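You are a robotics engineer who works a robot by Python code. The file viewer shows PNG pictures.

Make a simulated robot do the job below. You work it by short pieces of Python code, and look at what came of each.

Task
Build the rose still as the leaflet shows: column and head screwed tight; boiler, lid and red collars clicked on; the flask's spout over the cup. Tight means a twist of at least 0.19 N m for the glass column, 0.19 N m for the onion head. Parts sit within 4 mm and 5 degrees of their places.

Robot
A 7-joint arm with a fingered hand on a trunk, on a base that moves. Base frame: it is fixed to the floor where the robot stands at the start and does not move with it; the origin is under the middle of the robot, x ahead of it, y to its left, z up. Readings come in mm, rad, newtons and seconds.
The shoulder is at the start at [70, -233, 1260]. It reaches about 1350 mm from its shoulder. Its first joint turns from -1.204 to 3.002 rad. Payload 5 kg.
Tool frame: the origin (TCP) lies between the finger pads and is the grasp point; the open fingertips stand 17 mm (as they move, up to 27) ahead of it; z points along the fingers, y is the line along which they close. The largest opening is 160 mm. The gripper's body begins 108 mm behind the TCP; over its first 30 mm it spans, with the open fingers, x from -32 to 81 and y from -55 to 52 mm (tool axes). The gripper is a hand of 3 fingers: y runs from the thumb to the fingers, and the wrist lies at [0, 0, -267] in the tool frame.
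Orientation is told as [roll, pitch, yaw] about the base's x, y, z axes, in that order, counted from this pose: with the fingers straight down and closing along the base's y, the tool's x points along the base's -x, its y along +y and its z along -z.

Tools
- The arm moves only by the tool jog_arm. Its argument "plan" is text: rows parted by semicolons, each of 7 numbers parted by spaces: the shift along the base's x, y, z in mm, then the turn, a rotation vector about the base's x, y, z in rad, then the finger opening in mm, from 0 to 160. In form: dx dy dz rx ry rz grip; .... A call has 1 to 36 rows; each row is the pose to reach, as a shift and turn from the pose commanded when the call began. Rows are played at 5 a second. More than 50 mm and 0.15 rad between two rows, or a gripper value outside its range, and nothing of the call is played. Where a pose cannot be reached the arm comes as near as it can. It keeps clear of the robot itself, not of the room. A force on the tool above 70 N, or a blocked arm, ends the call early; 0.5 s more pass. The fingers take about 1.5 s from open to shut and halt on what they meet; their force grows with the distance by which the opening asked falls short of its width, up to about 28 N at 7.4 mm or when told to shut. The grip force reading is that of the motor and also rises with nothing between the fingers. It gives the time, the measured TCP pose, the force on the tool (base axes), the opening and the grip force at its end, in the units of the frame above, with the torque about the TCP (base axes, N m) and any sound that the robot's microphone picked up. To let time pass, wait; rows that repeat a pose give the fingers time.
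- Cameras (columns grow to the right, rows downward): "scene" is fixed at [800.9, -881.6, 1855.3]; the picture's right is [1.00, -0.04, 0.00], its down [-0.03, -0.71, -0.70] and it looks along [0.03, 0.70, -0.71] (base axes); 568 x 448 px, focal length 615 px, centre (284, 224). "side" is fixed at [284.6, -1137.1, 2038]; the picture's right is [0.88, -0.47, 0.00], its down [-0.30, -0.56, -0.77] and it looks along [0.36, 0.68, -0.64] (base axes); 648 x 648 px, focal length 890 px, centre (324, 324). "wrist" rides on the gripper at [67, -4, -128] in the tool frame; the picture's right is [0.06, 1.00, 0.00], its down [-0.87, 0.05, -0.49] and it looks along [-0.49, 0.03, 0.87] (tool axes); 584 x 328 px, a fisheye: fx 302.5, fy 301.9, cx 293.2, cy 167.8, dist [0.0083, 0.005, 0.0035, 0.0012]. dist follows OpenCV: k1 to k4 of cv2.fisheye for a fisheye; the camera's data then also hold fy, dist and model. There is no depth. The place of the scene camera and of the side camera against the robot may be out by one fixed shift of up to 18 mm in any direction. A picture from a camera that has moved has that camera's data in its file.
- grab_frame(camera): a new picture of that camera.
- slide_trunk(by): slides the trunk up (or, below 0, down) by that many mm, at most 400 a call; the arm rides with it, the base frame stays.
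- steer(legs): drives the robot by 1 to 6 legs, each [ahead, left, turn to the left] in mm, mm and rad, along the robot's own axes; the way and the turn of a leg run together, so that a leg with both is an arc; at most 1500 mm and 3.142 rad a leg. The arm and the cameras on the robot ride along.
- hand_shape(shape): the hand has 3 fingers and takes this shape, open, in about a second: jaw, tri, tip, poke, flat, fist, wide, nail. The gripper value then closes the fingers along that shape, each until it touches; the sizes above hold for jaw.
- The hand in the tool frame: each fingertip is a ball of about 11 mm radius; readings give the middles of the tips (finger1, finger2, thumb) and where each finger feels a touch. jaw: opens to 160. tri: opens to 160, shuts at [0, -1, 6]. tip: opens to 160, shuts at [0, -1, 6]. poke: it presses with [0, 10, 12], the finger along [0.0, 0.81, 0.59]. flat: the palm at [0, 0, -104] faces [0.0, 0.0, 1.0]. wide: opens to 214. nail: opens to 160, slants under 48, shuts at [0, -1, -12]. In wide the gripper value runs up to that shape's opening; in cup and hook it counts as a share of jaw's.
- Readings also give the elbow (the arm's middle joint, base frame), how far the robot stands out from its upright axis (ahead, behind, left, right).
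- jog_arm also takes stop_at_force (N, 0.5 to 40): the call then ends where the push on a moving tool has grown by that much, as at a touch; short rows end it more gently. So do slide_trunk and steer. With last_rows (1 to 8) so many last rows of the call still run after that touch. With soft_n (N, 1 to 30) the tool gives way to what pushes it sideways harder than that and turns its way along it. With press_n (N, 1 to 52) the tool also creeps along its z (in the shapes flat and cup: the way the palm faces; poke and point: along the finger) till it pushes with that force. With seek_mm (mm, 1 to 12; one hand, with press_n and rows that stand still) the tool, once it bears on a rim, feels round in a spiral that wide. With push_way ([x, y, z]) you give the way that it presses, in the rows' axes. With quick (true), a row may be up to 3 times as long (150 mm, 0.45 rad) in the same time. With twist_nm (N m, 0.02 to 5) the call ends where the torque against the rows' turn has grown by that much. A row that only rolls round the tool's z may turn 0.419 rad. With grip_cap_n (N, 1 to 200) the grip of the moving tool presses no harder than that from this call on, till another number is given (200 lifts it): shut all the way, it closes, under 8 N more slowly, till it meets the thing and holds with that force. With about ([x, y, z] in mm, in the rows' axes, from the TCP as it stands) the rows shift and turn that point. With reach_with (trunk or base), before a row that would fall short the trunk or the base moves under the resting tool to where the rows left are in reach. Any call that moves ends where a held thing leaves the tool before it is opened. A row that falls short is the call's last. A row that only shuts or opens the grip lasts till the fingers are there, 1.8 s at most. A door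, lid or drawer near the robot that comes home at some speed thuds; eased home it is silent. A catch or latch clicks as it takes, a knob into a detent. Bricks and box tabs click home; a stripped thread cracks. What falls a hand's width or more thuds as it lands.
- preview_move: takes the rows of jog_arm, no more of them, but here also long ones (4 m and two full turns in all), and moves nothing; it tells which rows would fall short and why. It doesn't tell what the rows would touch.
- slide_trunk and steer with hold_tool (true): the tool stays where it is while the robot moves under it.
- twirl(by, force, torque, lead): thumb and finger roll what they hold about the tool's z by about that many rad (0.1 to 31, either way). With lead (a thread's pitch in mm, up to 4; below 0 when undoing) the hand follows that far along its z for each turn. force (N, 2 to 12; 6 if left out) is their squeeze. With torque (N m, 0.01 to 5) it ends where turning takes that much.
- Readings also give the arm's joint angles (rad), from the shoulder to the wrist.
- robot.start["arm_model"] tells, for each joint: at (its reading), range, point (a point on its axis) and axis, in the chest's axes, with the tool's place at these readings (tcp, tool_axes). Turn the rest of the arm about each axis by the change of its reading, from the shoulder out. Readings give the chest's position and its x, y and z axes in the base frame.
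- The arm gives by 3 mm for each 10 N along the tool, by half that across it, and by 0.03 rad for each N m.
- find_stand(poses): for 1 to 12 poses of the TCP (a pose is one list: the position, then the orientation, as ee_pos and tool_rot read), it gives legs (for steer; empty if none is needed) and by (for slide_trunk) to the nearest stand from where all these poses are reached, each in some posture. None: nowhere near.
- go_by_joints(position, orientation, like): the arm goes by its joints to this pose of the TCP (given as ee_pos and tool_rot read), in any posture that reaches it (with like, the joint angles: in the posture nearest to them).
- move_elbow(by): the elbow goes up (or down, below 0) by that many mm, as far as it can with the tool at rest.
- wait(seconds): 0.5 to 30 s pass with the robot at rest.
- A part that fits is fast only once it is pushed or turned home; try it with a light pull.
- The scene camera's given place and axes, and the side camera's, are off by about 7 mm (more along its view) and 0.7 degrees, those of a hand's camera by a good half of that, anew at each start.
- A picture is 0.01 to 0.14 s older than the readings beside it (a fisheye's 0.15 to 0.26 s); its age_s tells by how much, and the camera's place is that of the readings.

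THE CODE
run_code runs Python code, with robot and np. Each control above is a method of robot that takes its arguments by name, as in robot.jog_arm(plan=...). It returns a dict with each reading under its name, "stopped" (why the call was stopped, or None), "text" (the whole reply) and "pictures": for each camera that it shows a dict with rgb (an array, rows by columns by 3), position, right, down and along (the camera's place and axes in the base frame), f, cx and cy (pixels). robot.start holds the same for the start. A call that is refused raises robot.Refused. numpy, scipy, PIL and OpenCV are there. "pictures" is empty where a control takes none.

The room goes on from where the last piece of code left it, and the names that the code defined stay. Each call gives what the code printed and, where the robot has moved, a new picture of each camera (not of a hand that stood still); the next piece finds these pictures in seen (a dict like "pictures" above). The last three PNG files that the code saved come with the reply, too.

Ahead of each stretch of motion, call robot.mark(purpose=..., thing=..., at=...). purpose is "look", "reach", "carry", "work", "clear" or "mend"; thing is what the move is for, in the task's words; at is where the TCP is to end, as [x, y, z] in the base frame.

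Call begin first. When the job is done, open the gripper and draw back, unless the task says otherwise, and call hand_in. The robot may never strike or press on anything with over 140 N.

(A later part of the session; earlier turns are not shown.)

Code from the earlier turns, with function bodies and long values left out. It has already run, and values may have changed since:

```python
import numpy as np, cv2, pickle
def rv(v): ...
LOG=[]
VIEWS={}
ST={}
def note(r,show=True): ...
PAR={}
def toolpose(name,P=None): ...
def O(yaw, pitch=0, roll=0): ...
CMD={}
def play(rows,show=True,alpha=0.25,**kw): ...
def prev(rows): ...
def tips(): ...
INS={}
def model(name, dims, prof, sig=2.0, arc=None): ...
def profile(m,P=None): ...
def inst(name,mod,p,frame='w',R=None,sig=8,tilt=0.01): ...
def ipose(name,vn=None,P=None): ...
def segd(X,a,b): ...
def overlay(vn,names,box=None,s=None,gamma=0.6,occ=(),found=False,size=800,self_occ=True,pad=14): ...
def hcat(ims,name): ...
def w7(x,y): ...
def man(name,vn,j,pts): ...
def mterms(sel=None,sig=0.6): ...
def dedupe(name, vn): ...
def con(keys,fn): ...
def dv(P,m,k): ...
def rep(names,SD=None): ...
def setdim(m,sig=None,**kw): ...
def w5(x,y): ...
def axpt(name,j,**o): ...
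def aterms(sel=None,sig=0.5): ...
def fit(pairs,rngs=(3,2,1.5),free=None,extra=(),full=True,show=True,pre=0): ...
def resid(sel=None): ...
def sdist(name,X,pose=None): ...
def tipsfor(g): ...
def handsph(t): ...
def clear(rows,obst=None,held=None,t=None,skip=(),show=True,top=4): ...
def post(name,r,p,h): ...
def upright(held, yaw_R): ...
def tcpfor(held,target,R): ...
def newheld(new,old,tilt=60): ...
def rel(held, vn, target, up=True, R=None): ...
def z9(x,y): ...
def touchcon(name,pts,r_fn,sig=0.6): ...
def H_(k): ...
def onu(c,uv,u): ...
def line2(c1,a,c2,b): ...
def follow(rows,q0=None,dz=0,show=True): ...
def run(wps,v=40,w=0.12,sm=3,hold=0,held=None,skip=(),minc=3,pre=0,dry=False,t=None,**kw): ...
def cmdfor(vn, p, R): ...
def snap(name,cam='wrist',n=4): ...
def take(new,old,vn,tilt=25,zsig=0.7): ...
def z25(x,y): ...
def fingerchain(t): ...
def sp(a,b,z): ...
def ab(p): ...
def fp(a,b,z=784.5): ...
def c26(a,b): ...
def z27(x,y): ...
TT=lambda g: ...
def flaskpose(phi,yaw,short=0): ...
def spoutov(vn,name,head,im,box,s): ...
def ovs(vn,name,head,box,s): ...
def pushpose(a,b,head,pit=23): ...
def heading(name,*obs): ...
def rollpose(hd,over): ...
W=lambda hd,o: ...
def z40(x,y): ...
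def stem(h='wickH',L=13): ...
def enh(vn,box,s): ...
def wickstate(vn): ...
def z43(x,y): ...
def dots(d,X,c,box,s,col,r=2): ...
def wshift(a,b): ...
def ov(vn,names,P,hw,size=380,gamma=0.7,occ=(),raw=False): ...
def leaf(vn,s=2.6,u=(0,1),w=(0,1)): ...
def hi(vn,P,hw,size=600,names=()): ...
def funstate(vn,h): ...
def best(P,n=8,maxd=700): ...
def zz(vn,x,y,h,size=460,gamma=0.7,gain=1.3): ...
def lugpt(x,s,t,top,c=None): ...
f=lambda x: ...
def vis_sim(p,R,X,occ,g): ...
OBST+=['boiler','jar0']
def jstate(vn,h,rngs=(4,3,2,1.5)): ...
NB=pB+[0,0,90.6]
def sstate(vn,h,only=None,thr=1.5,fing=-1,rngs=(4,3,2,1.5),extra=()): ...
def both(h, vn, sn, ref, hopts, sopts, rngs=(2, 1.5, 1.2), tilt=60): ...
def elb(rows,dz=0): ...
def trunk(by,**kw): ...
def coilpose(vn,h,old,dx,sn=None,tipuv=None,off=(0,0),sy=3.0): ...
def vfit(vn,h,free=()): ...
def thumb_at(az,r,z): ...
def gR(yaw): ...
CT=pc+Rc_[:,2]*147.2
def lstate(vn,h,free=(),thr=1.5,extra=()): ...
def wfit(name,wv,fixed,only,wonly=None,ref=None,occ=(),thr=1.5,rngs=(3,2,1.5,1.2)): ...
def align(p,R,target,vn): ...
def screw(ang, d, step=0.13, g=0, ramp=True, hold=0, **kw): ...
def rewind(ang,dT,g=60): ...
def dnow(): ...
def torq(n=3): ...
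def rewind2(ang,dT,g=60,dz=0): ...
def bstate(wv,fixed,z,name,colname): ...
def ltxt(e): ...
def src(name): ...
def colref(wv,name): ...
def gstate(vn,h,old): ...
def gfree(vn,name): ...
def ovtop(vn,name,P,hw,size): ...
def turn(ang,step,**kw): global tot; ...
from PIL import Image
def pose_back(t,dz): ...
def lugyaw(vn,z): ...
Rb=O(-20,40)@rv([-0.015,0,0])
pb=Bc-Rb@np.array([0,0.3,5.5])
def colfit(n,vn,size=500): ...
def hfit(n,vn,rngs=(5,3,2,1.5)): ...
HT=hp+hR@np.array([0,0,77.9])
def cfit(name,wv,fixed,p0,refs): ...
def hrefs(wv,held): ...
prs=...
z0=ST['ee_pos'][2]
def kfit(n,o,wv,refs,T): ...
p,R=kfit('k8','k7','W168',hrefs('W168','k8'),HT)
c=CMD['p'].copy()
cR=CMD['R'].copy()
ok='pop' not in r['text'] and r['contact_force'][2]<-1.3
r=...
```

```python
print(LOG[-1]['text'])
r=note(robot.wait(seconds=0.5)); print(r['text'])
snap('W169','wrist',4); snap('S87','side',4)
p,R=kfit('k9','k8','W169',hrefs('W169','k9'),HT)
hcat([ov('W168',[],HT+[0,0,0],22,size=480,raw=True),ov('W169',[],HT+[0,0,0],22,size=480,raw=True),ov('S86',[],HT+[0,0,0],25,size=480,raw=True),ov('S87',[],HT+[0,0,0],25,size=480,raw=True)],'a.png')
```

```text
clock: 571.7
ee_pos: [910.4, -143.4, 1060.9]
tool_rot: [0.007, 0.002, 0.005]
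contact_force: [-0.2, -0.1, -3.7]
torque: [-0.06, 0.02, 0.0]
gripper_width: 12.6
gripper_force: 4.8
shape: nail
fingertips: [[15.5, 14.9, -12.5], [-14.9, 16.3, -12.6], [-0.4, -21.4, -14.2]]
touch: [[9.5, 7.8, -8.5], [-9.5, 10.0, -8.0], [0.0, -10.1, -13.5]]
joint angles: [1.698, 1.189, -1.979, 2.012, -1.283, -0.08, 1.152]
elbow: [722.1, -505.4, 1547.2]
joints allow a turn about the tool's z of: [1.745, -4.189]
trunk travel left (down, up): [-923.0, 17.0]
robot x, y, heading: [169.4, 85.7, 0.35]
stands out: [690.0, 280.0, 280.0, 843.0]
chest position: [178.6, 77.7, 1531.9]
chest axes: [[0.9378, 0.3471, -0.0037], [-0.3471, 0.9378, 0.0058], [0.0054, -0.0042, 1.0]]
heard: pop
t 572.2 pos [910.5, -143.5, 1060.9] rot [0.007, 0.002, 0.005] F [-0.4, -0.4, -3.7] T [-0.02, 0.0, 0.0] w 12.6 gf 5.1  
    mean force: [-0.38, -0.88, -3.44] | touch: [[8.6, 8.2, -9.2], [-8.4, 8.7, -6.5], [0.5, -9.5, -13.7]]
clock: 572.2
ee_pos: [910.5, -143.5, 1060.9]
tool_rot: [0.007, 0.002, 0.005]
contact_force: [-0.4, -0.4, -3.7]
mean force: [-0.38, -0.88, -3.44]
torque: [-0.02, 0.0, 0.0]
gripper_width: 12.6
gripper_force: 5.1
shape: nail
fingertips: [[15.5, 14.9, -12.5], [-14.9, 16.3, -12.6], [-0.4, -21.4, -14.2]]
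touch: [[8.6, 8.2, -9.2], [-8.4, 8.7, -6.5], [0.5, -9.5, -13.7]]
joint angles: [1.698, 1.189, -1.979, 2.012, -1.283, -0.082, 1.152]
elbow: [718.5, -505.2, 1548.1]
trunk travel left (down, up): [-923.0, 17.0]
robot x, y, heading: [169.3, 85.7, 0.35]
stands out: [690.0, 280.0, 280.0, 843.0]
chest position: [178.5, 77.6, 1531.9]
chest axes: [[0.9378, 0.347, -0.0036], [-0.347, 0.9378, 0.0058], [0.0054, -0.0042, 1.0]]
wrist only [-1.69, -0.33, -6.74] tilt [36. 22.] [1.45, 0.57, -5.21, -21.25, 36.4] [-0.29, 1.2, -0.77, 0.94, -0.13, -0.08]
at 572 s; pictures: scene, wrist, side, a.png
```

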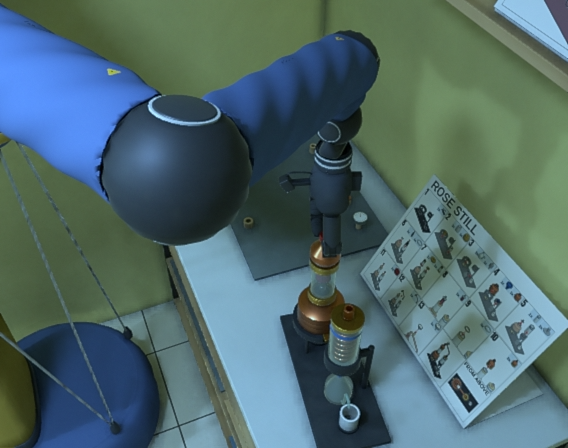

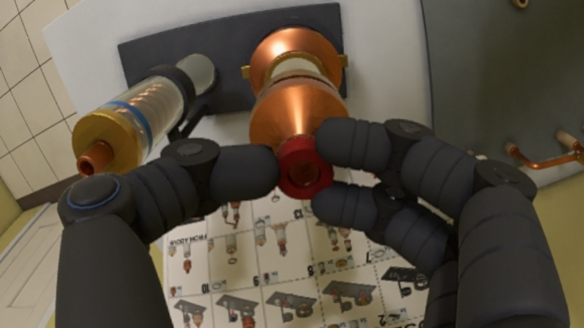

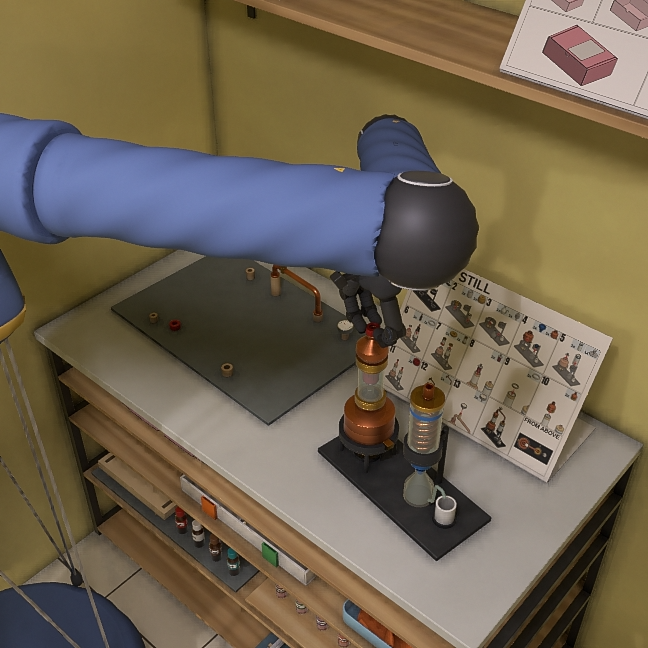

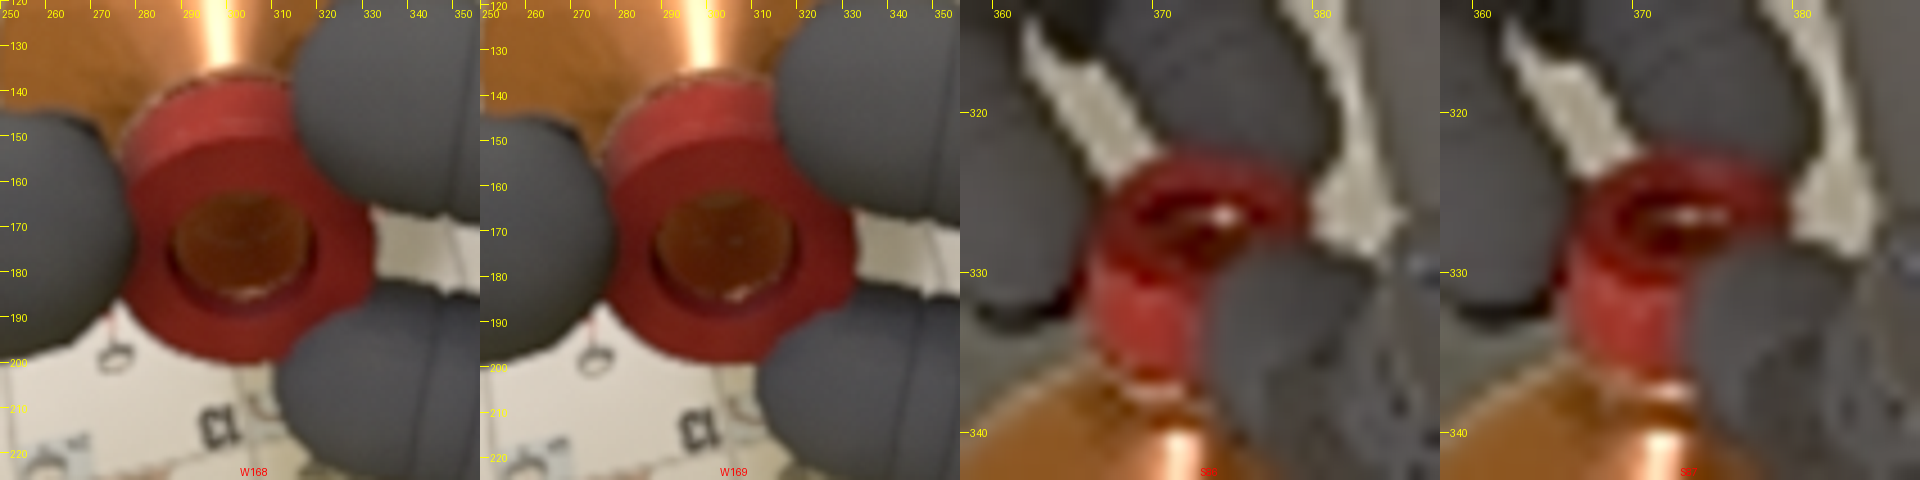

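```python
for i in list(range(138,146))+list(range(194,206))+list(range(len(LOG)-6,len(LOG))):
    r=LOG[i]; h=[l for l in r['text'].split('\n') if 'heard' in l or 'mean' in l]
    print(i,r['clock'],r['ee_pos'],r['tool_rot'],'F',r['contact_force'],'T',r['torque'],'w',r['gripper_width'],(r['stopped'] or '')[:34],h)
```

```text
138 319.7 [752.8, 307.5, 899.5] [0.03, 0.002, 2.012] F [0.3, -0.2, -0.5] T [0.0, 0.03, 0.01] w 67.0  ['mean force: [0.42, 0.17, -0.1]']
139 321.5 [752.3, 307.6, 857.9] [0.023, -0.002, 2.001] F [-0.4, 0.5, 0.4] T [-0.01, 0.03, -0.02] w 55.6  []
140 323.1 [752.2, 307.5, 857.6] [0.024, -0.001, 2.0] F [0.6, 0.7, 0.8] T [0.0, -0.01, -0.01] w 37.1  ['mean force: [0.2, -0.09, 0.01]']
141 329.0 [908.2, -140.3, 1016.7] [0.027, 0.001, -2.409] F [-0.7, -0.2, -1.5] T [-0.01, 0.03, 0.02] w 37.2  ['mean force: [0.21, 0.07, -1.71]']
142 331.0 [907.7, -140.0, 1006.3] [0.024, -0.016, -2.412] F [-1.3, -0.9, 1.0] T [-0.03, 0.01, -0.02] w 37.2 stopped in row 7: the force on the ['heard: pop']
143 334.0 [910.5, -138.7, 1003.3] [0.024, -0.021, 2.329] F [-1.9, 0.0, 1.1] T [-0.02, 0.03, 0.02] w 37.2  ['mean force: [-0.78, 1.22, 1.45]']
144 341.5 [908.8, -141.1, 1002.5] [0.023, -0.017, -1.577] F [-1.9, 0.3, 0.5] T [-0.02, -0.03, 0.02] w 37.2  []
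145 342.6 [908.5, -141.1, 1000.9] [0.022, -0.017, -1.574] F [0.9, 0.3, 0.2] T [-0.01, -0.01, 0.01] w 59.6  ['mean force: [-0.42, 0.63, 1.06]']
194 464.3 [910.9, -141.4, 1003.7] [0.004, 0.002, 0.244] F [-0.3, -0.1, 0.5] T [-0.04, 0.0, 0.0] w 42.2  ['mean force: [0.19, -0.21, 0.89]']
195 468.3 [931.0, 99.7, 941.5] [0.028, 0.0, 1.744] F [-0.6, -1.0, 0.5] T [0.05, 0.02, -0.01] w 118.7  []
196 469.2 [931.3, 101.8, 941.3] [0.028, -0.002, 1.744] F [1.1, 0.4, 0.1] T [0.01, 0.01, 0.02] w 159.2  []
197 471.7 [943.1, 130.6, 864.1] [0.026, 0.002, 2.005] F [0.1, -0.1, 0.1] T [-0.01, 0.07, 0.04] w 73.6  ['mean force: [-0.06, -0.15, -0.09]']
198 473.5 [943.2, 129.6, 796.6] [0.024, -0.005, 2.005] F [-0.6, -0.5, -0.6] T [0.02, -0.02, 0.0] w 66.0  ['mean force: [0.03, 0.19, -0.02]']
199 475.0 [942.4, 130.1, 797.2] [0.024, -0.005, 2.005] F [-0.7, 0.0, 0.1] T [0.01, 0.05, 0.0] w 48.8  []
200 480.7 [910.8, -140.3, 1048.3] [0.028, 0.003, -2.409] F [-1.6, -0.1, -1.0] T [0.01, 0.04, 0.02] w 48.4  ['mean force: [-0.35, 0.02, -1.69]']
201 481.9 [908.3, -139.4, 1044.8] [0.027, -0.01, -2.409] F [-0.1, -0.8, -1.3] T [-0.04, 0.01, 0.01] w 48.4  ['mean force: [0.14, 0.27, -1.6]']
202 484.4 [908.9, -137.9, 1038.8] [0.027, -0.01, -2.409] F [1.2, -0.1, -4.1] T [-0.01, -0.03, -0.03] w 48.2 stopped in row 10: the force on th ['heard: pop']
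203 492.0 [908.7, -143.9, 1036.2] [0.029, -0.003, -0.129] F [-1.9, 0.6, 2.1] T [-0.03, 0.0, 0.02] w 48.1  []
204 495.3 [907.4, -140.1, 1035.2] [0.025, -0.005, -1.68] F [-1.2, -0.6, 1.4] T [0.0, 0.04, 0.02] w 48.1  []
205 496.4 [908.0, -139.9, 1033.7] [0.028, -0.005, -1.678] F [0.7, -0.5, 0.7] T [-0.03, 0.02, -0.02] w 69.5  ['mean force: [0.14, 0.48, 0.67]']
236 566.1 [911.7, -140.2, 1091.6] [0.007, 0.002, 0.005] F [-0.5, -1.4, -0.1] T [0.0, -0.01, -0.03] w 13.1  ['mean force: [-0.26, -0.13, 0.05]']
237 567.2 [909.3, -143.4, 1071.8] [0.007, 0.002, 0.005] F [0.4, -0.4, 0.3] T [0.0, 0.0, 0.01] w 13.1  ['mean force: [0.05, 0.19, -0.02]']
238 568.5 [908.9, -143.2, 1069.9] [0.007, 0.002, 0.005] F [-0.5, 0.8, -0.6] T [0.01, -0.02, 0.0] w 13.0 stopped in row 4: the force on the []
239 571.1 [910.2, -143.6, 1060.4] [0.007, 0.002, 0.005] F [1.1, -2.2, -1.1] T [0.03, 0.03, 0.02] w 13.1 stopped in row 10: the force on th ['heard: snap']
240 571.7 [910.4, -143.4, 1060.9] [0.007, 0.002, 0.005] F [-0.2, -0.1, -3.7] T [-0.06, 0.02, 0.0] w 12.6  ['heard: pop']
241 572.2 [910.5, -143.5, 1060.9] [0.007, 0.002, 0.005] F [-0.4, -0.4, -3.7] T [-0.02, 0.0, 0.0] w 12.6  ['mean force: [-0.38, -0.88, -3.44]']
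at 572 s; pictures: none, as the robot has not moved
```

```python
import cv2
from scipy import ndimage, optimize
def F32(v): return np.asarray(VIEWS[v].get('f32',VIEWS[v]['rgb']),float)
def shift(v1,v2,mask):
    A=ndimage.gaussian_filter(F32(v1),(0.7,0.7,0)); B=ndimage.gaussian_filter(F32(v2),(0.7,0.7,0)); yy,xx=np.nonzero(mask)
    a=A[yy,xx]; Bs=[ndimage.spline_filter(B[...,k]) for k in range(3)]
    def f(x):
        b=np.stack([ndimage.map_coordinates(Bs[k],[yy+x[1],xx+x[0]],order=3,prefilter=False) for k in range(3)],1); return (b*x[2]-a).ravel()
    s=optimize.least_squares(f,[0,0,1],diff_step=None,x_scale=[1,1,.1]); return s.x.round(2).tolist(),round(float(np.sqrt(np.mean(s.fun**2))),1)
Y,X=np.mgrid[:328,:584]
box=lambda x0,x1,y0,y1:(X>=x0)&(X<x1)&(Y>=y0)&(Y<y1)
ell=lambda cx,cy,a,b:((X-cx)/a)**2+((Y-cy)/b)**2<1
regs={'collar top edge+right':box(285,312,146,156)|box(328,338,170,180)|box(290,308,196,204),
 'collar hole':ell(303,176,19,17)&~ell(303,175,13,10),
 'tube bore inside':ell(303,173,12,9),
 'flange/collar line':box(284,312,131,141),
 'bulb outline':box(245,262,95,135)|box(335,352,90,115),
 'head nut/bulb top':box(270,325,66,90),
 'boiler outline+lugs':box(238,256,50,85)|box(330,352,40,72)|box(265,320,24,34),
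 'holder edge':box(115,200,22,60)|box(335,350,0,30),
 'lid/coil':box(68,115,110,175),
 'leaflet':box(180,330,240,320),'thumb':box(200,270,140,150),'finger1':box(320,380,114,124)}
for k,m in regs.items(): print(k,shift('W168','W169',m))
D=np.clip(128+4*(F32('W169')-F32('W168')),0,255).astype(np.uint8)
Image.fromarray(D[0:230,200:400]).resize((800,920),Image.BICUBIC).save('a.png')
Y,X=np.mgrid[:648,:648]
for k,m in {'collar':box(366,374,326,337),'head':box(354,366,338,365)|box(380,391,345,365),'column':box(352,390,370,405),'boiler':box(340,398,402,432),'holder':box(318,345,440,470)}.items(): print('side',k,shift('S86','S87',m),shift('S83','S86',m),shift('S83','S87',m))
```

```text
collar top edge+right ([0.25, -0.96, 1.04], 3.0)
collar hole ([0.89, -0.75, 1.05], 1.6)
tube bore inside ([0.21, -0.7, 1.03], 0.9)
flange/collar line ([0.58, -0.76, 1.0], 4.4)
bulb outline ([0.4, -0.26, 1.02], 2.1)
head nut/bulb top ([0.17, -0.54, 1.02], 4.7)
boiler outline+lugs ([0.06, -0.35, 1.03], 2.9)
holder edge ([0.0, 0.0, 1.0], 4.1)
lid/coil ([0.28, -0.8, 1.03], 2.6)
leaflet ([-0.08, -0.45, 1.03], 1.9)
thumb ([0.31, -0.02, 1.02], 1.6)
finger1 ([0.43, -0.18, 1.03], 1.2)
side collar ([-0.01, -0.29, 0.97], 2.4) ([-2.62, -0.37, 1.04], 21.0) ([-2.49, -0.58, 1.01], 21.2)
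side head ([0.04, -0.27, 1.01], 3.1) ([-0.04, 0.43, 1.02], 10.4) ([-0.02, 0.31, 1.03], 10.0)
side column ([-0.01, -0.08, 1.0], 2.2) ([-0.02, -0.01, 1.0], 1.2) ([-0.03, -0.08, 1.0], 2.3)
side boiler ([0.0, -0.03, 1.0], 2.9) ([-0.01, 0.01, 1.0], 0.8) ([-0.01, -0.01, 1.0], 3.1)
side holder ([-0.0, -0.0, 1.0], 0.8) ([0.0, 0.0, 1.0], 0.8) ([-0.0, -0.0, 1.0], 0.7)
at 572 s; pictures: a.png
```

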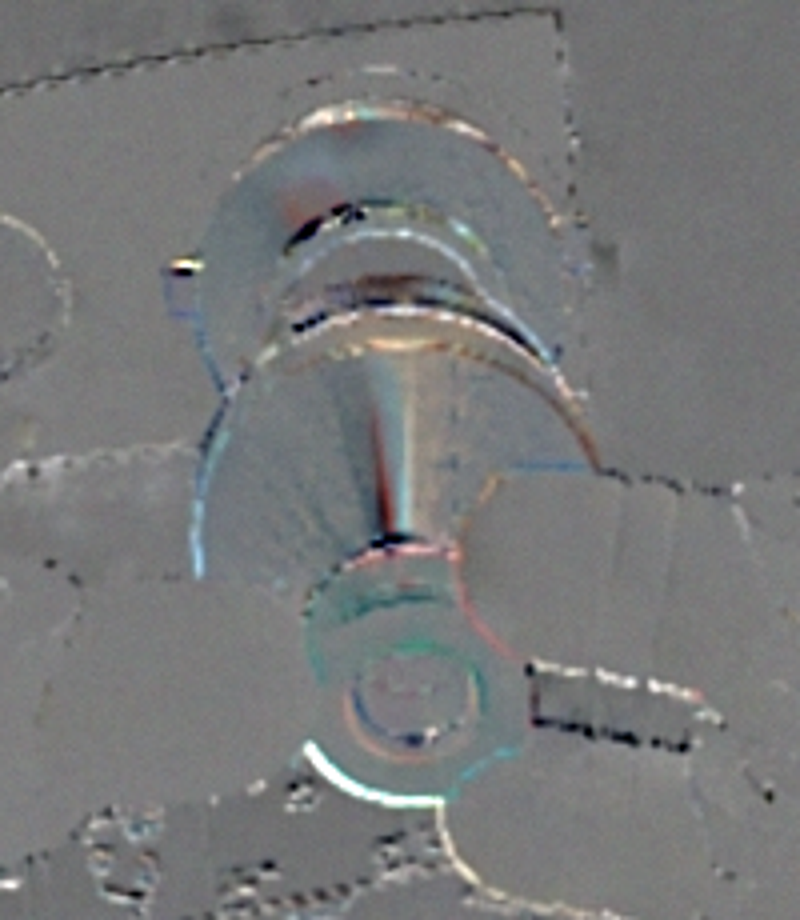

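```python
inst('colA','collar3',HT+[0,0,-9.4]); 
if 'colA' not in OBST: OBST.append('colA')
c=CMD['p'].copy(); cR=CMD['R'].copy()
robot.mark(purpose='clear',thing='red collar',at=(c+[0,0,0]).tolist())
r=play([(c+[0,0.3,-1.2],cR,0),(c+[0,0.5,-1.2],cR,40),(c+[0,0.5,1],cR,60),(c+[0,0.5,1],cR,82),(c+[0,0.5,1],cR,82)])
print(tips())
c=CMD['p'].copy()
wps=[(c+[-12,2,-22],O(-8,18),86),(c+[-14,4,-56],O(-15,35),92),(pb+[-2,1,95],Rb,100),(pb+[0,0.5,45],Rb,112,25),(pb+[0,0.8,2],Rb,112,16)]
rows=run(wps,w=0.11,dry=True); b=clear(rows,top=7); print(prev(rows))
```

```text
t 574.9 pos [909.1, -141.6, 1063.2] rot [0.007, 0.002, 0.005] F [0.6, 0.7, -0.2] T [0.01, 0.01, 0.0] w 81.7 gf 0.1  
    mean force: [0.27, 0.42, -0.02] | joints allow a turn about the tool's z of: [1.745, -4.189]
    meas-cmd [-1.1  1.5  0.6] [0. 0. 0.] q [1.7, 1.19, -1.977, 2.012, -1.286, -0.08, 1.15] elbow uvz [ 498. -726. 1548.]
[[ 15.7  51.6   6.2]
 [-14.7  51.3   5.8]
 [ -0.5 -52.9   5. ]]
clear: [('boiler', (8.1, 'thc', 13)), ('tripod', (12.7, 'f1c', 13)), ('head', (13.8, 'f2c', 4)), ('column', (21.8, 'f2c', 6))]
joint margin (0.21, 5, 7) err 0.0 q [ 0.7  1.1 -1.4  2.  -0.8 -1.3  1.2] shelf (104, 0)
14 rows
clear: [('boiler', (8.1, 'thc', 13)), ('tripod', (12.7, 'f1c', 13)), ('head', (13.8, 'f2c', 4)), ('column', (21.8, 'f2c', 6)), ('basket', (25.3, 'f2c', 6)), ('colA', (28.8, 'f1c', 0)), ('leg0', (34.5, 'f1c', 13))]
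every row is in reach
fingertips at the last pose, as now bent (base frame): [[916.0, -87.0, 854.0], [937.0, -95.0, 873.0], [891.0, -189.0, 863.0]]
at 575 s; pictures: scene, wrist, side
```

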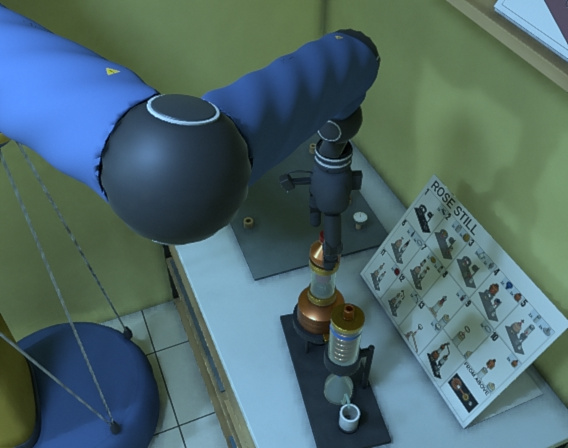

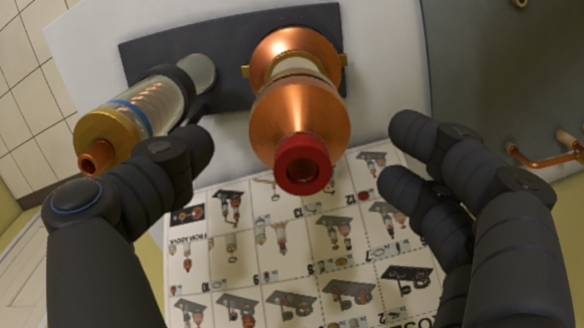

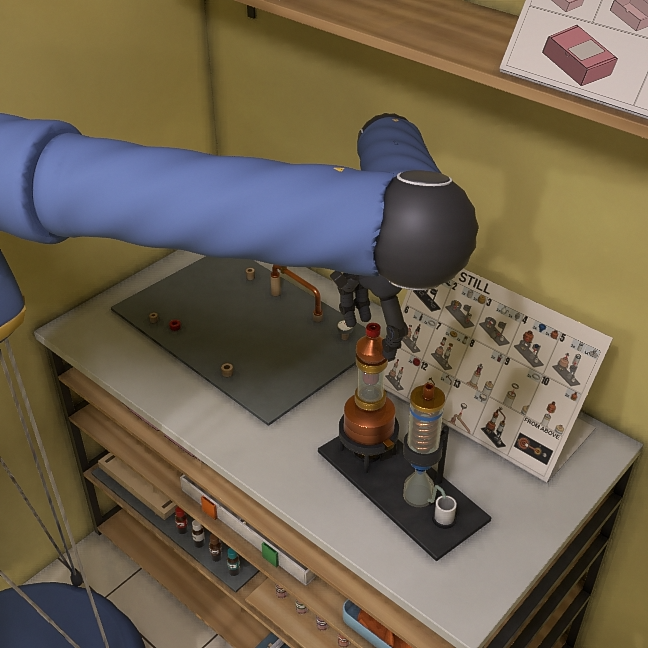

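```python
snap('W170','wrist',4); snap('S88','side',4)
robot.mark(purpose='mend',thing='boiler',at=pb.tolist())
r=run(wps,w=0.11,hold=2)
snap('W171','wrist',4); snap('C72','scene',4)
prs=[('boiler','W171',dict(thr=1.5,only=[1,2,3],occ=['tripod','column'],fing=1)),('tripod','W171',dict(thr=1.0,only=[1,2],occ=['boiler'],fing=1)),('column','W171',dict(thr=1.5,only=[0,1,2],occ=['boiler'],fing=1))]
fit(prs,rngs=(6,4,3,2,1.5),full=False,free=['v:W171'],show=False)
print(PAR['v:W171'].round(2).tolist()); resid(lambda a,b:b=='W171')
tp,tR=toolpose('W171'); print('true tcp',tp.round(1),'axis in tool',(tR.T@(np.array([NB[0],NB[1],861.])-tp)).round(2)); print(tips())
```

```text
clear: [('boiler', (8.1, 'thc', 15)), ('tripod', (12.7, 'f1c', 13)), ('head', (13.8, 'f2c', 4)), ('column', (21.8, 'f2c', 6))]
joint margin (0.21, 5, 7) err 0.0 q [ 0.6  1.1 -1.3  2.  -0.8 -1.3  1.1] shelf (104, 0)
t 578.3 pos [906.1, -139.2, 867.3] rot [0.018, -0.7, -0.348] F [-0.8, 0.1, -0.3] T [0.01, -0.02, -0.01] w 108.5 gf 0.1  
    mean force: [-0.1, 0.07, -0.01] | joints allow a turn about the tool's z of: [4.887, -4.887]
    meas-cmd [-0.8 -0.   0.1] [ 2. -3.  3.] q [1.283, 1.0, -2.14, 2.033, -0.888, -1.18, 1.614] elbow uvz [ 566. -669. 1418.]
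[0.93, 0.64, -0.84, -1.28, 1.02, 0.05]
boiler/W171 n89/187 0.74; tripod/W171 n83/106 0.58; column/W171 n137/141 0.49; 
true tcp [ 907.6 -138.5  866.3] axis in tool [ 0.8 -1.4  6.2]
[[ 15.1  65.4   6.6]
 [-15.9  65.6   7.5]
 [  0.1 -68.4   5.2]]
at 578 s; pictures: scene, wrist, side
```

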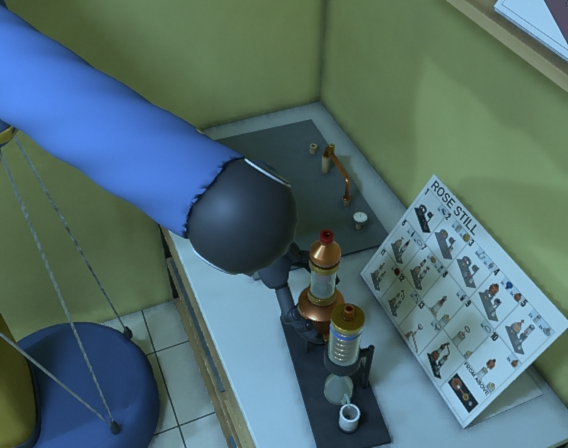

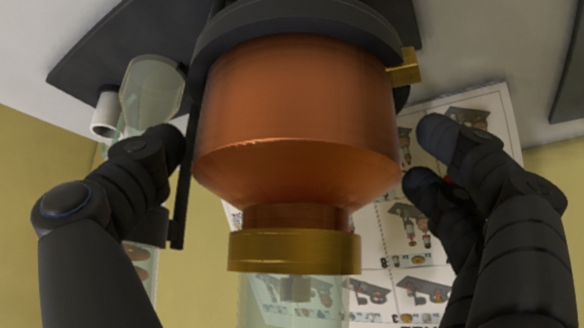

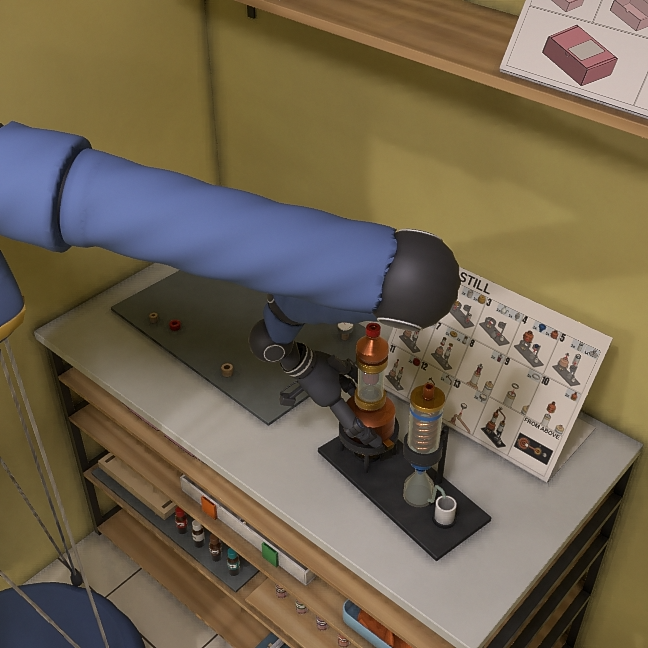

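```python
c=CMD['p']+CMD['R']@np.array([0.8,-1.3,0.7]); cR=CMD['R'].copy()
robot.mark(purpose='work',thing='boiler',at=(c+[0,0,-3]).tolist())
r=play([(c,cR,100),(c,cR,0)],grip_cap_n=20)
c=CMD['p'].copy(); cR=CMD['R'].copy()
r=play([(c+[0,0,-1.5*k],cR,0) for k in range(1,9)],stop_at_force=12)
```

```text
t 580.2 pos [905.0, -140.2, 865.5] rot [0.015, -0.698, -0.351] F [0.5, 0.6, 0.0] T [-0.01, 0.07, -0.06] w 86.0 gf 19.9  
    touch: [[14.4, 44.3, 7.7], [-13.4, 45.3, 5.3], [-1.0, -48.5, 6.0]] | joints allow a turn about the tool's z of: [4.887, -4.887]
    meas-cmd [-1.3  0.1 -0.6] [ 0.  0. -2.] q [1.281, 1.0, -2.14, 2.033, -0.888, -1.18, 1.614] elbow uvz [ 566. -669. 1418.]
t 581.7 pos [905.1, -140.1, 865.4] rot [0.015, -0.698, -0.351] F [-1.6, 1.3, 1.6] T [-0.01, -0.02, -0.08] w 85.4 gf 20.5 STOP: stopped in row 5: the force on the tool changed by as much as was asked; the commanded pose now lies on the row's line, as far along as the tool got
    touch: [[14.2, 43.8, 7.5], [-13.9, 45.5, 4.9], [-1.2, -48.0, 6.3]] | joints allow a turn about the tool's z of: [4.887, -4.887] | heard: snap | stopped in row 5: the force on the tool changed by as much as was asked; the commanded pose now lies on the row's line, as far along as the tool got
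    meas-cmd [-1.2  0.2 11.3] [ 0.  0. -2.] q [1.278, 1.0, -2.135, 2.032, -0.89, -1.18, 1.614] elbow uvz [ 564. -674. 1416.]
at 582 s; pictures: scene, wrist, side
```

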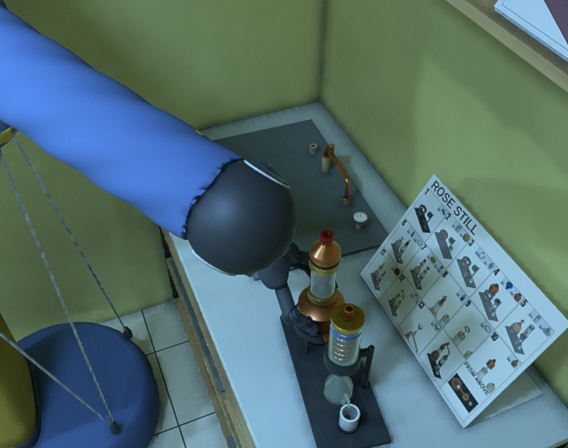

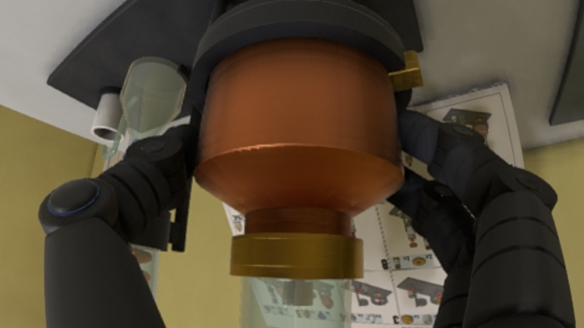

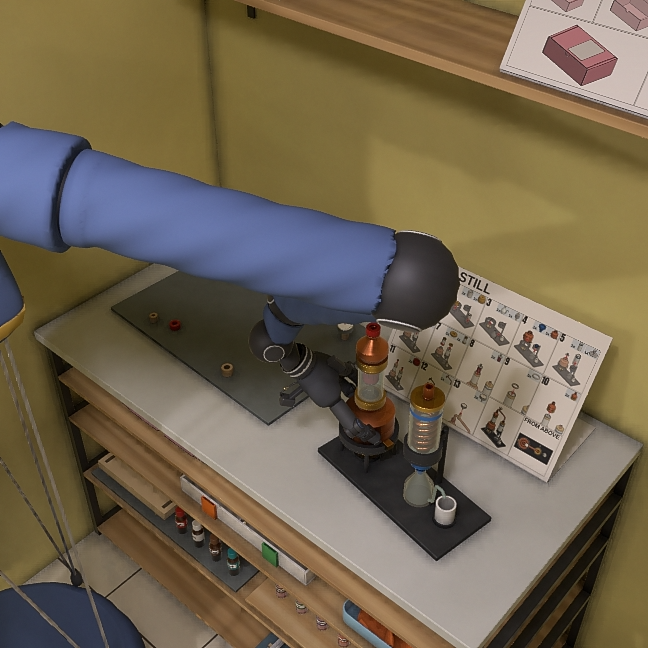

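```python
c=CMD['p'].copy(); cR=CMD['R'].copy(); back=-cR[:,2]
robot.mark(purpose='clear',thing='boiler',at=(c+back*92).tolist())
r=play([(c,cR,112)])
C1=PAR['i:col1'][:3].copy(); Rg=O(10)@rv([-0.008,0,0])
pt=C1-Rg@np.array([0,1.7,-12]); pt[2]=759.5
c=CMD['p'].copy()
wps=[(c+back*50,cR,112,25),(c+back*92,O(-18,28),106),(c+back*92+[-12,70,0],O(-8,10),70),([780,160,890],O(5),36),(pt+[4,-18,62],Rg,34),(pt+[0,0,22],Rg,34,22)]
robot.mark(purpose='reach',thing='red collar',at=pt.tolist())
r=run(wps,hold=3,skip=('col1',),minc=2)
snap('W172','wrist',4); snap('S89','side',4); snap('C73','scene',4); print(tips())
colfit('col1','W172').save('a.png')
```

```text
t 583.0 pos [902.9, -140.1, 865.0] rot [0.018, -0.699, -0.349] F [0.3, 0.4, -0.1] T [-0.03, 0.03, -0.02] w 110.5 gf 0.1  
    mean force: [-0.2, 0.76, 1.1] | joints allow a turn about the tool's z of: [4.887, -4.887]
    meas-cmd [-2.2  0.  -0.4] [ 2. -2.  4.] q [1.279, 1.002, -2.14, 2.032, -0.876, -1.182, 1.604] elbow uvz [ 566. -671. 1418.]
clear: [('wickholder', (-1.2, 'f1c', 25)), ('floor', (1.7, 'f1c', 22)), ('boiler', (7.5, 'f2c', 0)), ('tripod', (10.5, 'f1c', 0))]
joint margin (0.21, 5, 2) err 0.0 q [ 1.2  0.2 -1.9  1.5 -1.1 -0.3  1.5] shelf (126, 17)
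Traceback (most recent call last):
  File "code312", line 9, in <module>
    r=run(wps,hold=3,skip=('col1',),minc=2)
RuntimeError: clearance
at 583 s; pictures: scene, wrist, side
```

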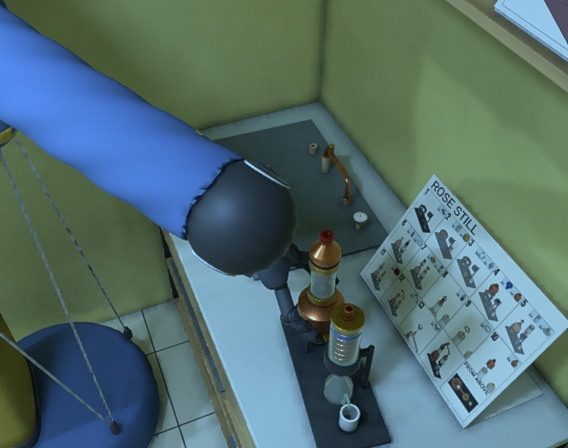

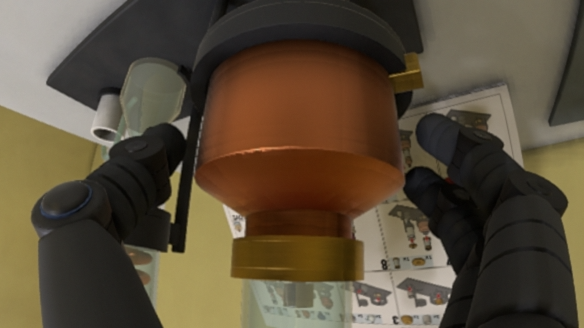

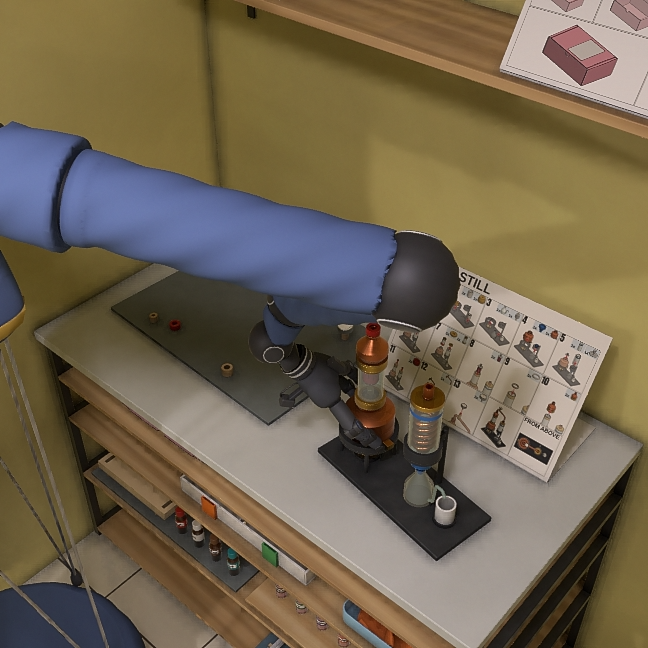

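```python
print(PAR['i:wickholder'],np.round(profile('wickholder'),1).tolist())
Rg=O(-35)@rv([-0.008,0,0])
pt=C1-Rg@np.array([0,1.7,-12]); pt[2]=759.5
c=CMD['p'].copy()
wps=[(c+back*50,cR,112,25),(c+back*92,O(-20,28),106),(c+back*92+[-12,70,0],O(-20,10),70),([780,160,890],O(-28),36),(pt+[4,-18,62],Rg,34),(pt+[0,0,24],Rg,34,22)]
robot.mark(purpose='reach',thing='red collar',at=pt.tolist())
r=run(wps,hold=3,skip=('col1',),minc=2)
snap('W172','wrist',4); snap('S89','side',4); snap('C73','scene',4); print(tips())
colfit('col1','W172').save('a.png')
```

```text
[683.1 438.1 761.    0.    0. ] [[0.0, 0.0], [9.7, 0.0], [9.7, 16.0], [0.0, 16.0]]
clear: [('floor', (3.7, 'f1c', 21)), ('boiler', (7.5, 'f2c', 0)), ('tripod', (10.5, 'f1c', 0)), ('wickholder', (19.1, 'f1c', 24))]
joint margin (0.21, 5, 2) err 0.0 q [ 1.2  0.2 -1.9  1.5 -1.2 -0.4  2.3] shelf (133, 16)
t 588.1 pos [715.6, 393.2, 783.8] rot [0.01, -0.002, -0.606] F [-0.9, -0.3, 0.2] T [0.0, 0.03, -0.01] w 34.4 gf 0.1  
    mean force: [0.15, 0.3, 0.12] | joints allow a turn about the tool's z of: [0.873, -5.585]
    meas-cmd [-0.9  0.7  0.3] [ 0. -3.  5.] q [1.15, 0.18, -1.84, 1.527, -1.199, -0.412, 2.288] elbow uvz [ 765. -277. 1295.]
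[[ 15.7  27.9 -11.9]
 [-15.4  27.6 -11.6]
 [ -0.3 -29.  -12.8]]
v [0.55, 0.92, 0.16, 0.06, -0.02, 0.01] true tcp [716.4, 394.2, 783.9] collar [717.4, 393.8, 760.9] tilt [7. 7.]
col1/W172 n112/133 0.30;
at 588 s; pictures: scene, wrist, side, a.png
```

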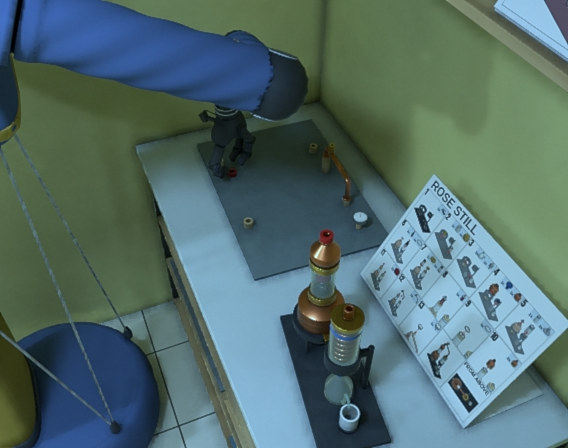

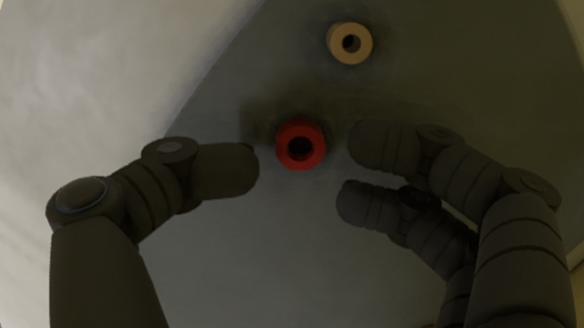

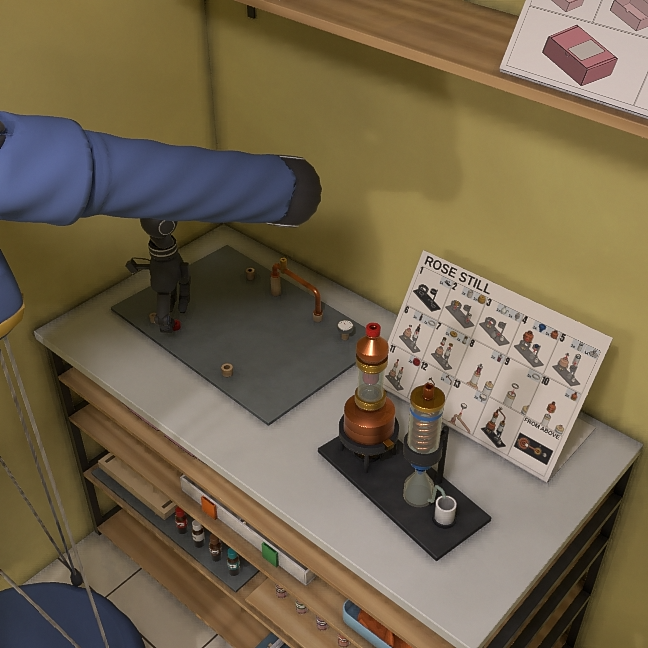

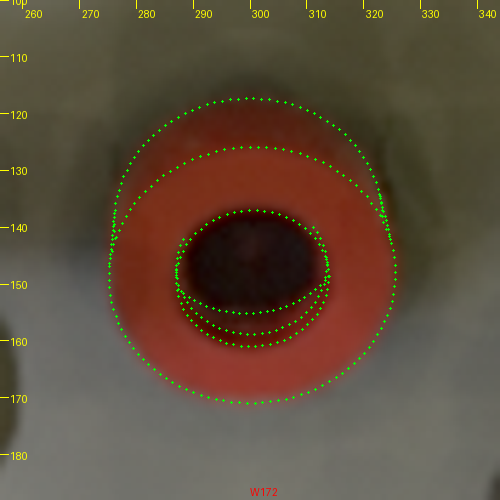

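```python
pt=C1-Rg@np.array([0,1.2,-12]); pt[2]=759.0
p1,R1=cmdfor('W172',pt,Rg); print(p1-CMD['p'])
r=play([(p1+[0,0,z],R1,34) for z in (15,7,2.5,0.5)])
r=play([(CMD['p'],CMD['R'],34)]*3,press_n=3)
snap('W173','wrist',4); colfit('col1','W173').save('a.png')
tp,tR=toolpose('W173'); off=tR.T@(C1-tp); print(off)
if len([t for t in r['touch'] if t is not None and len(np.atleast_1d(t))==3])>=1 and abs(off[0])<2 and abs(off[1]-1.2)<2:
    r=play([(CMD['p'],CMD['R'],0)]*4,press_n=3,grip_cap_n=5); print(tips())
```

```text
[  0.4  -1.3 -24.9]
t 589.2 pos [715.5, 392.3, 760.3] rot [0.009, -0.002, -0.617] F [-0.3, -0.4, 0.8] T [-0.04, 0.01, -0.02] w 34.6 gf 0.1  
    touch: [-, -, [0.2, -29.1, -0.4]] | joints allow a turn about the tool's z of: [0.873, -5.585]
    meas-cmd [-1.4  1.   1.2] [ 0. -5. -2.] q [1.131, 0.173, -1.861, 1.489, -1.161, -0.414, 2.265] elbow uvz [ 761. -276. 1285.]
t 590.0 pos [715.4, 392.0, 759.9] rot [0.009, -0.002, -0.617] F [-0.8, 0.2, 1.5] T [-0.04, 0.05, 0.0] w 34.7 gf 0.1  
    mean force: [-0.26, -0.17, 1.69] | touch: [-, -, [0.7, -28.9, -2.2]] | joints allow a turn about the tool's z of: [0.873, -5.585]
    meas-cmd [-1.5  0.7  0.8] [ 0. -5. -2.] q [1.129, 0.173, -1.861, 1.487, -1.161, -0.412, 2.264] elbow uvz [ 759. -276. 1285.]
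v [1.07, 0.15, -0.58, -0.02, -0.06, -0.01] true tcp [717.2, 392.6, 758.1] collar [717.4, 393.8, 760.9] tilt [6. 7.]
col1/W173 n136/156 0.36; 
[ 0.5  1.2 -2.8]
t 591.3 pos [717.0, 392.4, 758.4] rot [0.011, -0.002, -0.615] F [-0.2, 1.4, 2.5] T [-0.02, -0.02, 0.03] w 14.4 gf 4.5  
    mean force: [-0.15, -0.32, 2.85] | touch: [[11.7, 13.0, -6.2], [-12.0, 10.5, -5.7], [-0.8, -13.9, -10.4]] | joints allow a turn about the tool's z of: [0.873, -5.585]
    meas-cmd [ 1.6  0.4 -1.5] [ 2. -1.  2.] q [1.129, 0.173, -1.861, 1.485, -1.159, -0.414, 2.262] elbow uvz [ 758. -275. 1282.]
[[ 15.2  16.6 -12.1]
 [-15.6  14.  -12.9]
 [ -0.4 -22.2 -14.1]]
at 591 s; pictures: scene, wrist, side, a.png
```

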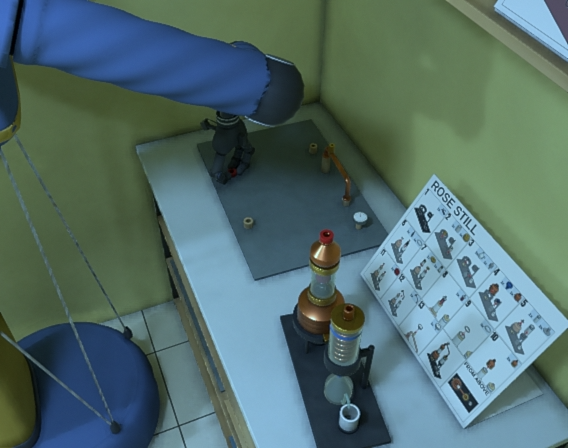

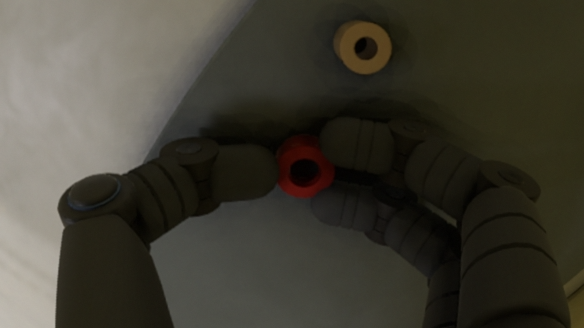

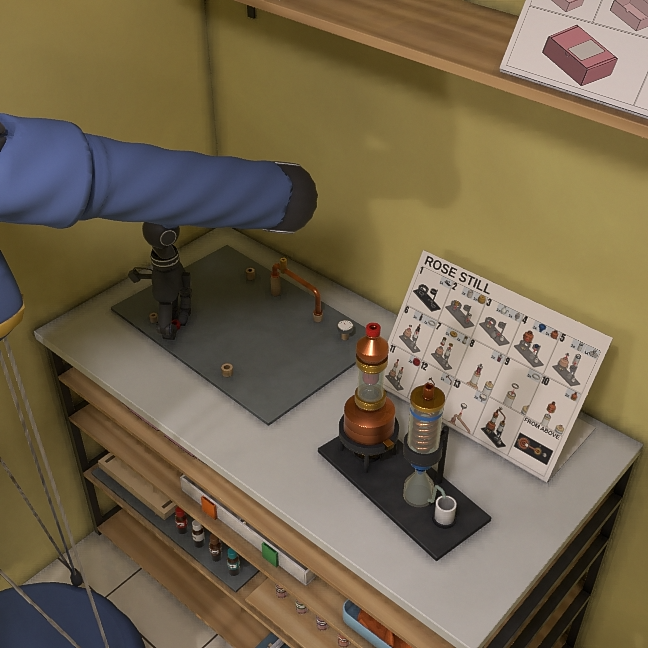

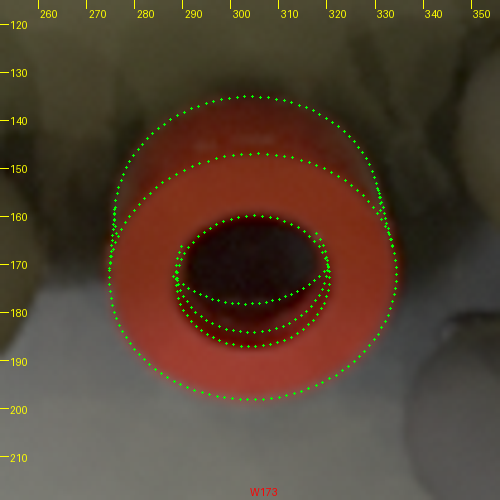

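```python
c=CMD['p'].copy(); cR=CMD['R'].copy()
robot.mark(purpose='carry',thing='red collar',at=[937.4,-278.4,1026])
r=play([(c+[0,0,z],cR,0) for z in (4,12,20,28)])
snap('W174','wrist',4); print(tips())
take('m1','col1','W173',tilt=8,zsig=1.5); INS['m1']['mod']='collar3'; hfit('m1','W174').save('a.png')
if not r['stopped'] and r['gripper_width']>11:
    Rc=upright('m1',O(5)); pt=tcpfor('m1',CT+[0,0,20],Rc); print(pt)
    c=CMD['p'].copy()
    wps=[(c+[3,-12,40],None,0),([790,130,965],O(-15),0),([835,-120,1085],Rc,0),(pt+[-25,22,22],Rc,0),(pt,Rc,0,20)]
    rows=run(wps,hold=3,held='m1',dry=True); print(prev(rows))
```

```text
t 592.8 pos [718.1, 392.7, 783.5] rot [0.011, 0.0, -0.617] F [0.0, -1.2, 0.2] T [-0.02, 0.0, 0.0] w 12.7 gf 5.2  
    touch: [[8.9, 8.8, -8.0], [-7.9, 8.9, -10.9], [-0.7, -10.4, -13.1]] | joints allow a turn about the tool's z of: [0.873, -5.585]
    meas-cmd [ 1.1  0.3 -2.9] [ 1.  2. -2.] q [1.152, 0.183, -1.84, 1.532, -1.199, -0.41, 2.299] elbow uvz [ 763. -282. 1292.]
[[ 15.2  16.6 -12.1]
 [-14.8  14.2 -11.3]
 [ -0.2 -20.1 -14. ]]
m1 in hand [1.1, 0.96, -3.25, -0.91, 7.24] axis in tool [   -7.    14. -1000.]
m1/W174 n84/90 0.40; 
[ 938.6 -278.4 1055. ]
clear: [('colA', (11.1, 'f2b', 18)), ('head', (15.1, 'f2b', 18)), ('coil', (19.8, 'f2c', 26)), ('coil*', (19.9, 'held', 23))]
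joint margin (0.17, 5, 20) err 0.0 q [ 1.7  1.4 -2.   1.9 -1.3 -0.1  0.8] shelf (109, 4)
27 rows
every row is in reach
fingertips at the last pose, as now bent (base frame): [[922.0, -264.0, 1065.0], [952.0, -263.0, 1065.0], [940.0, -299.0, 1067.0]]
at 593 s; pictures: scene, wrist, side, a.png
```

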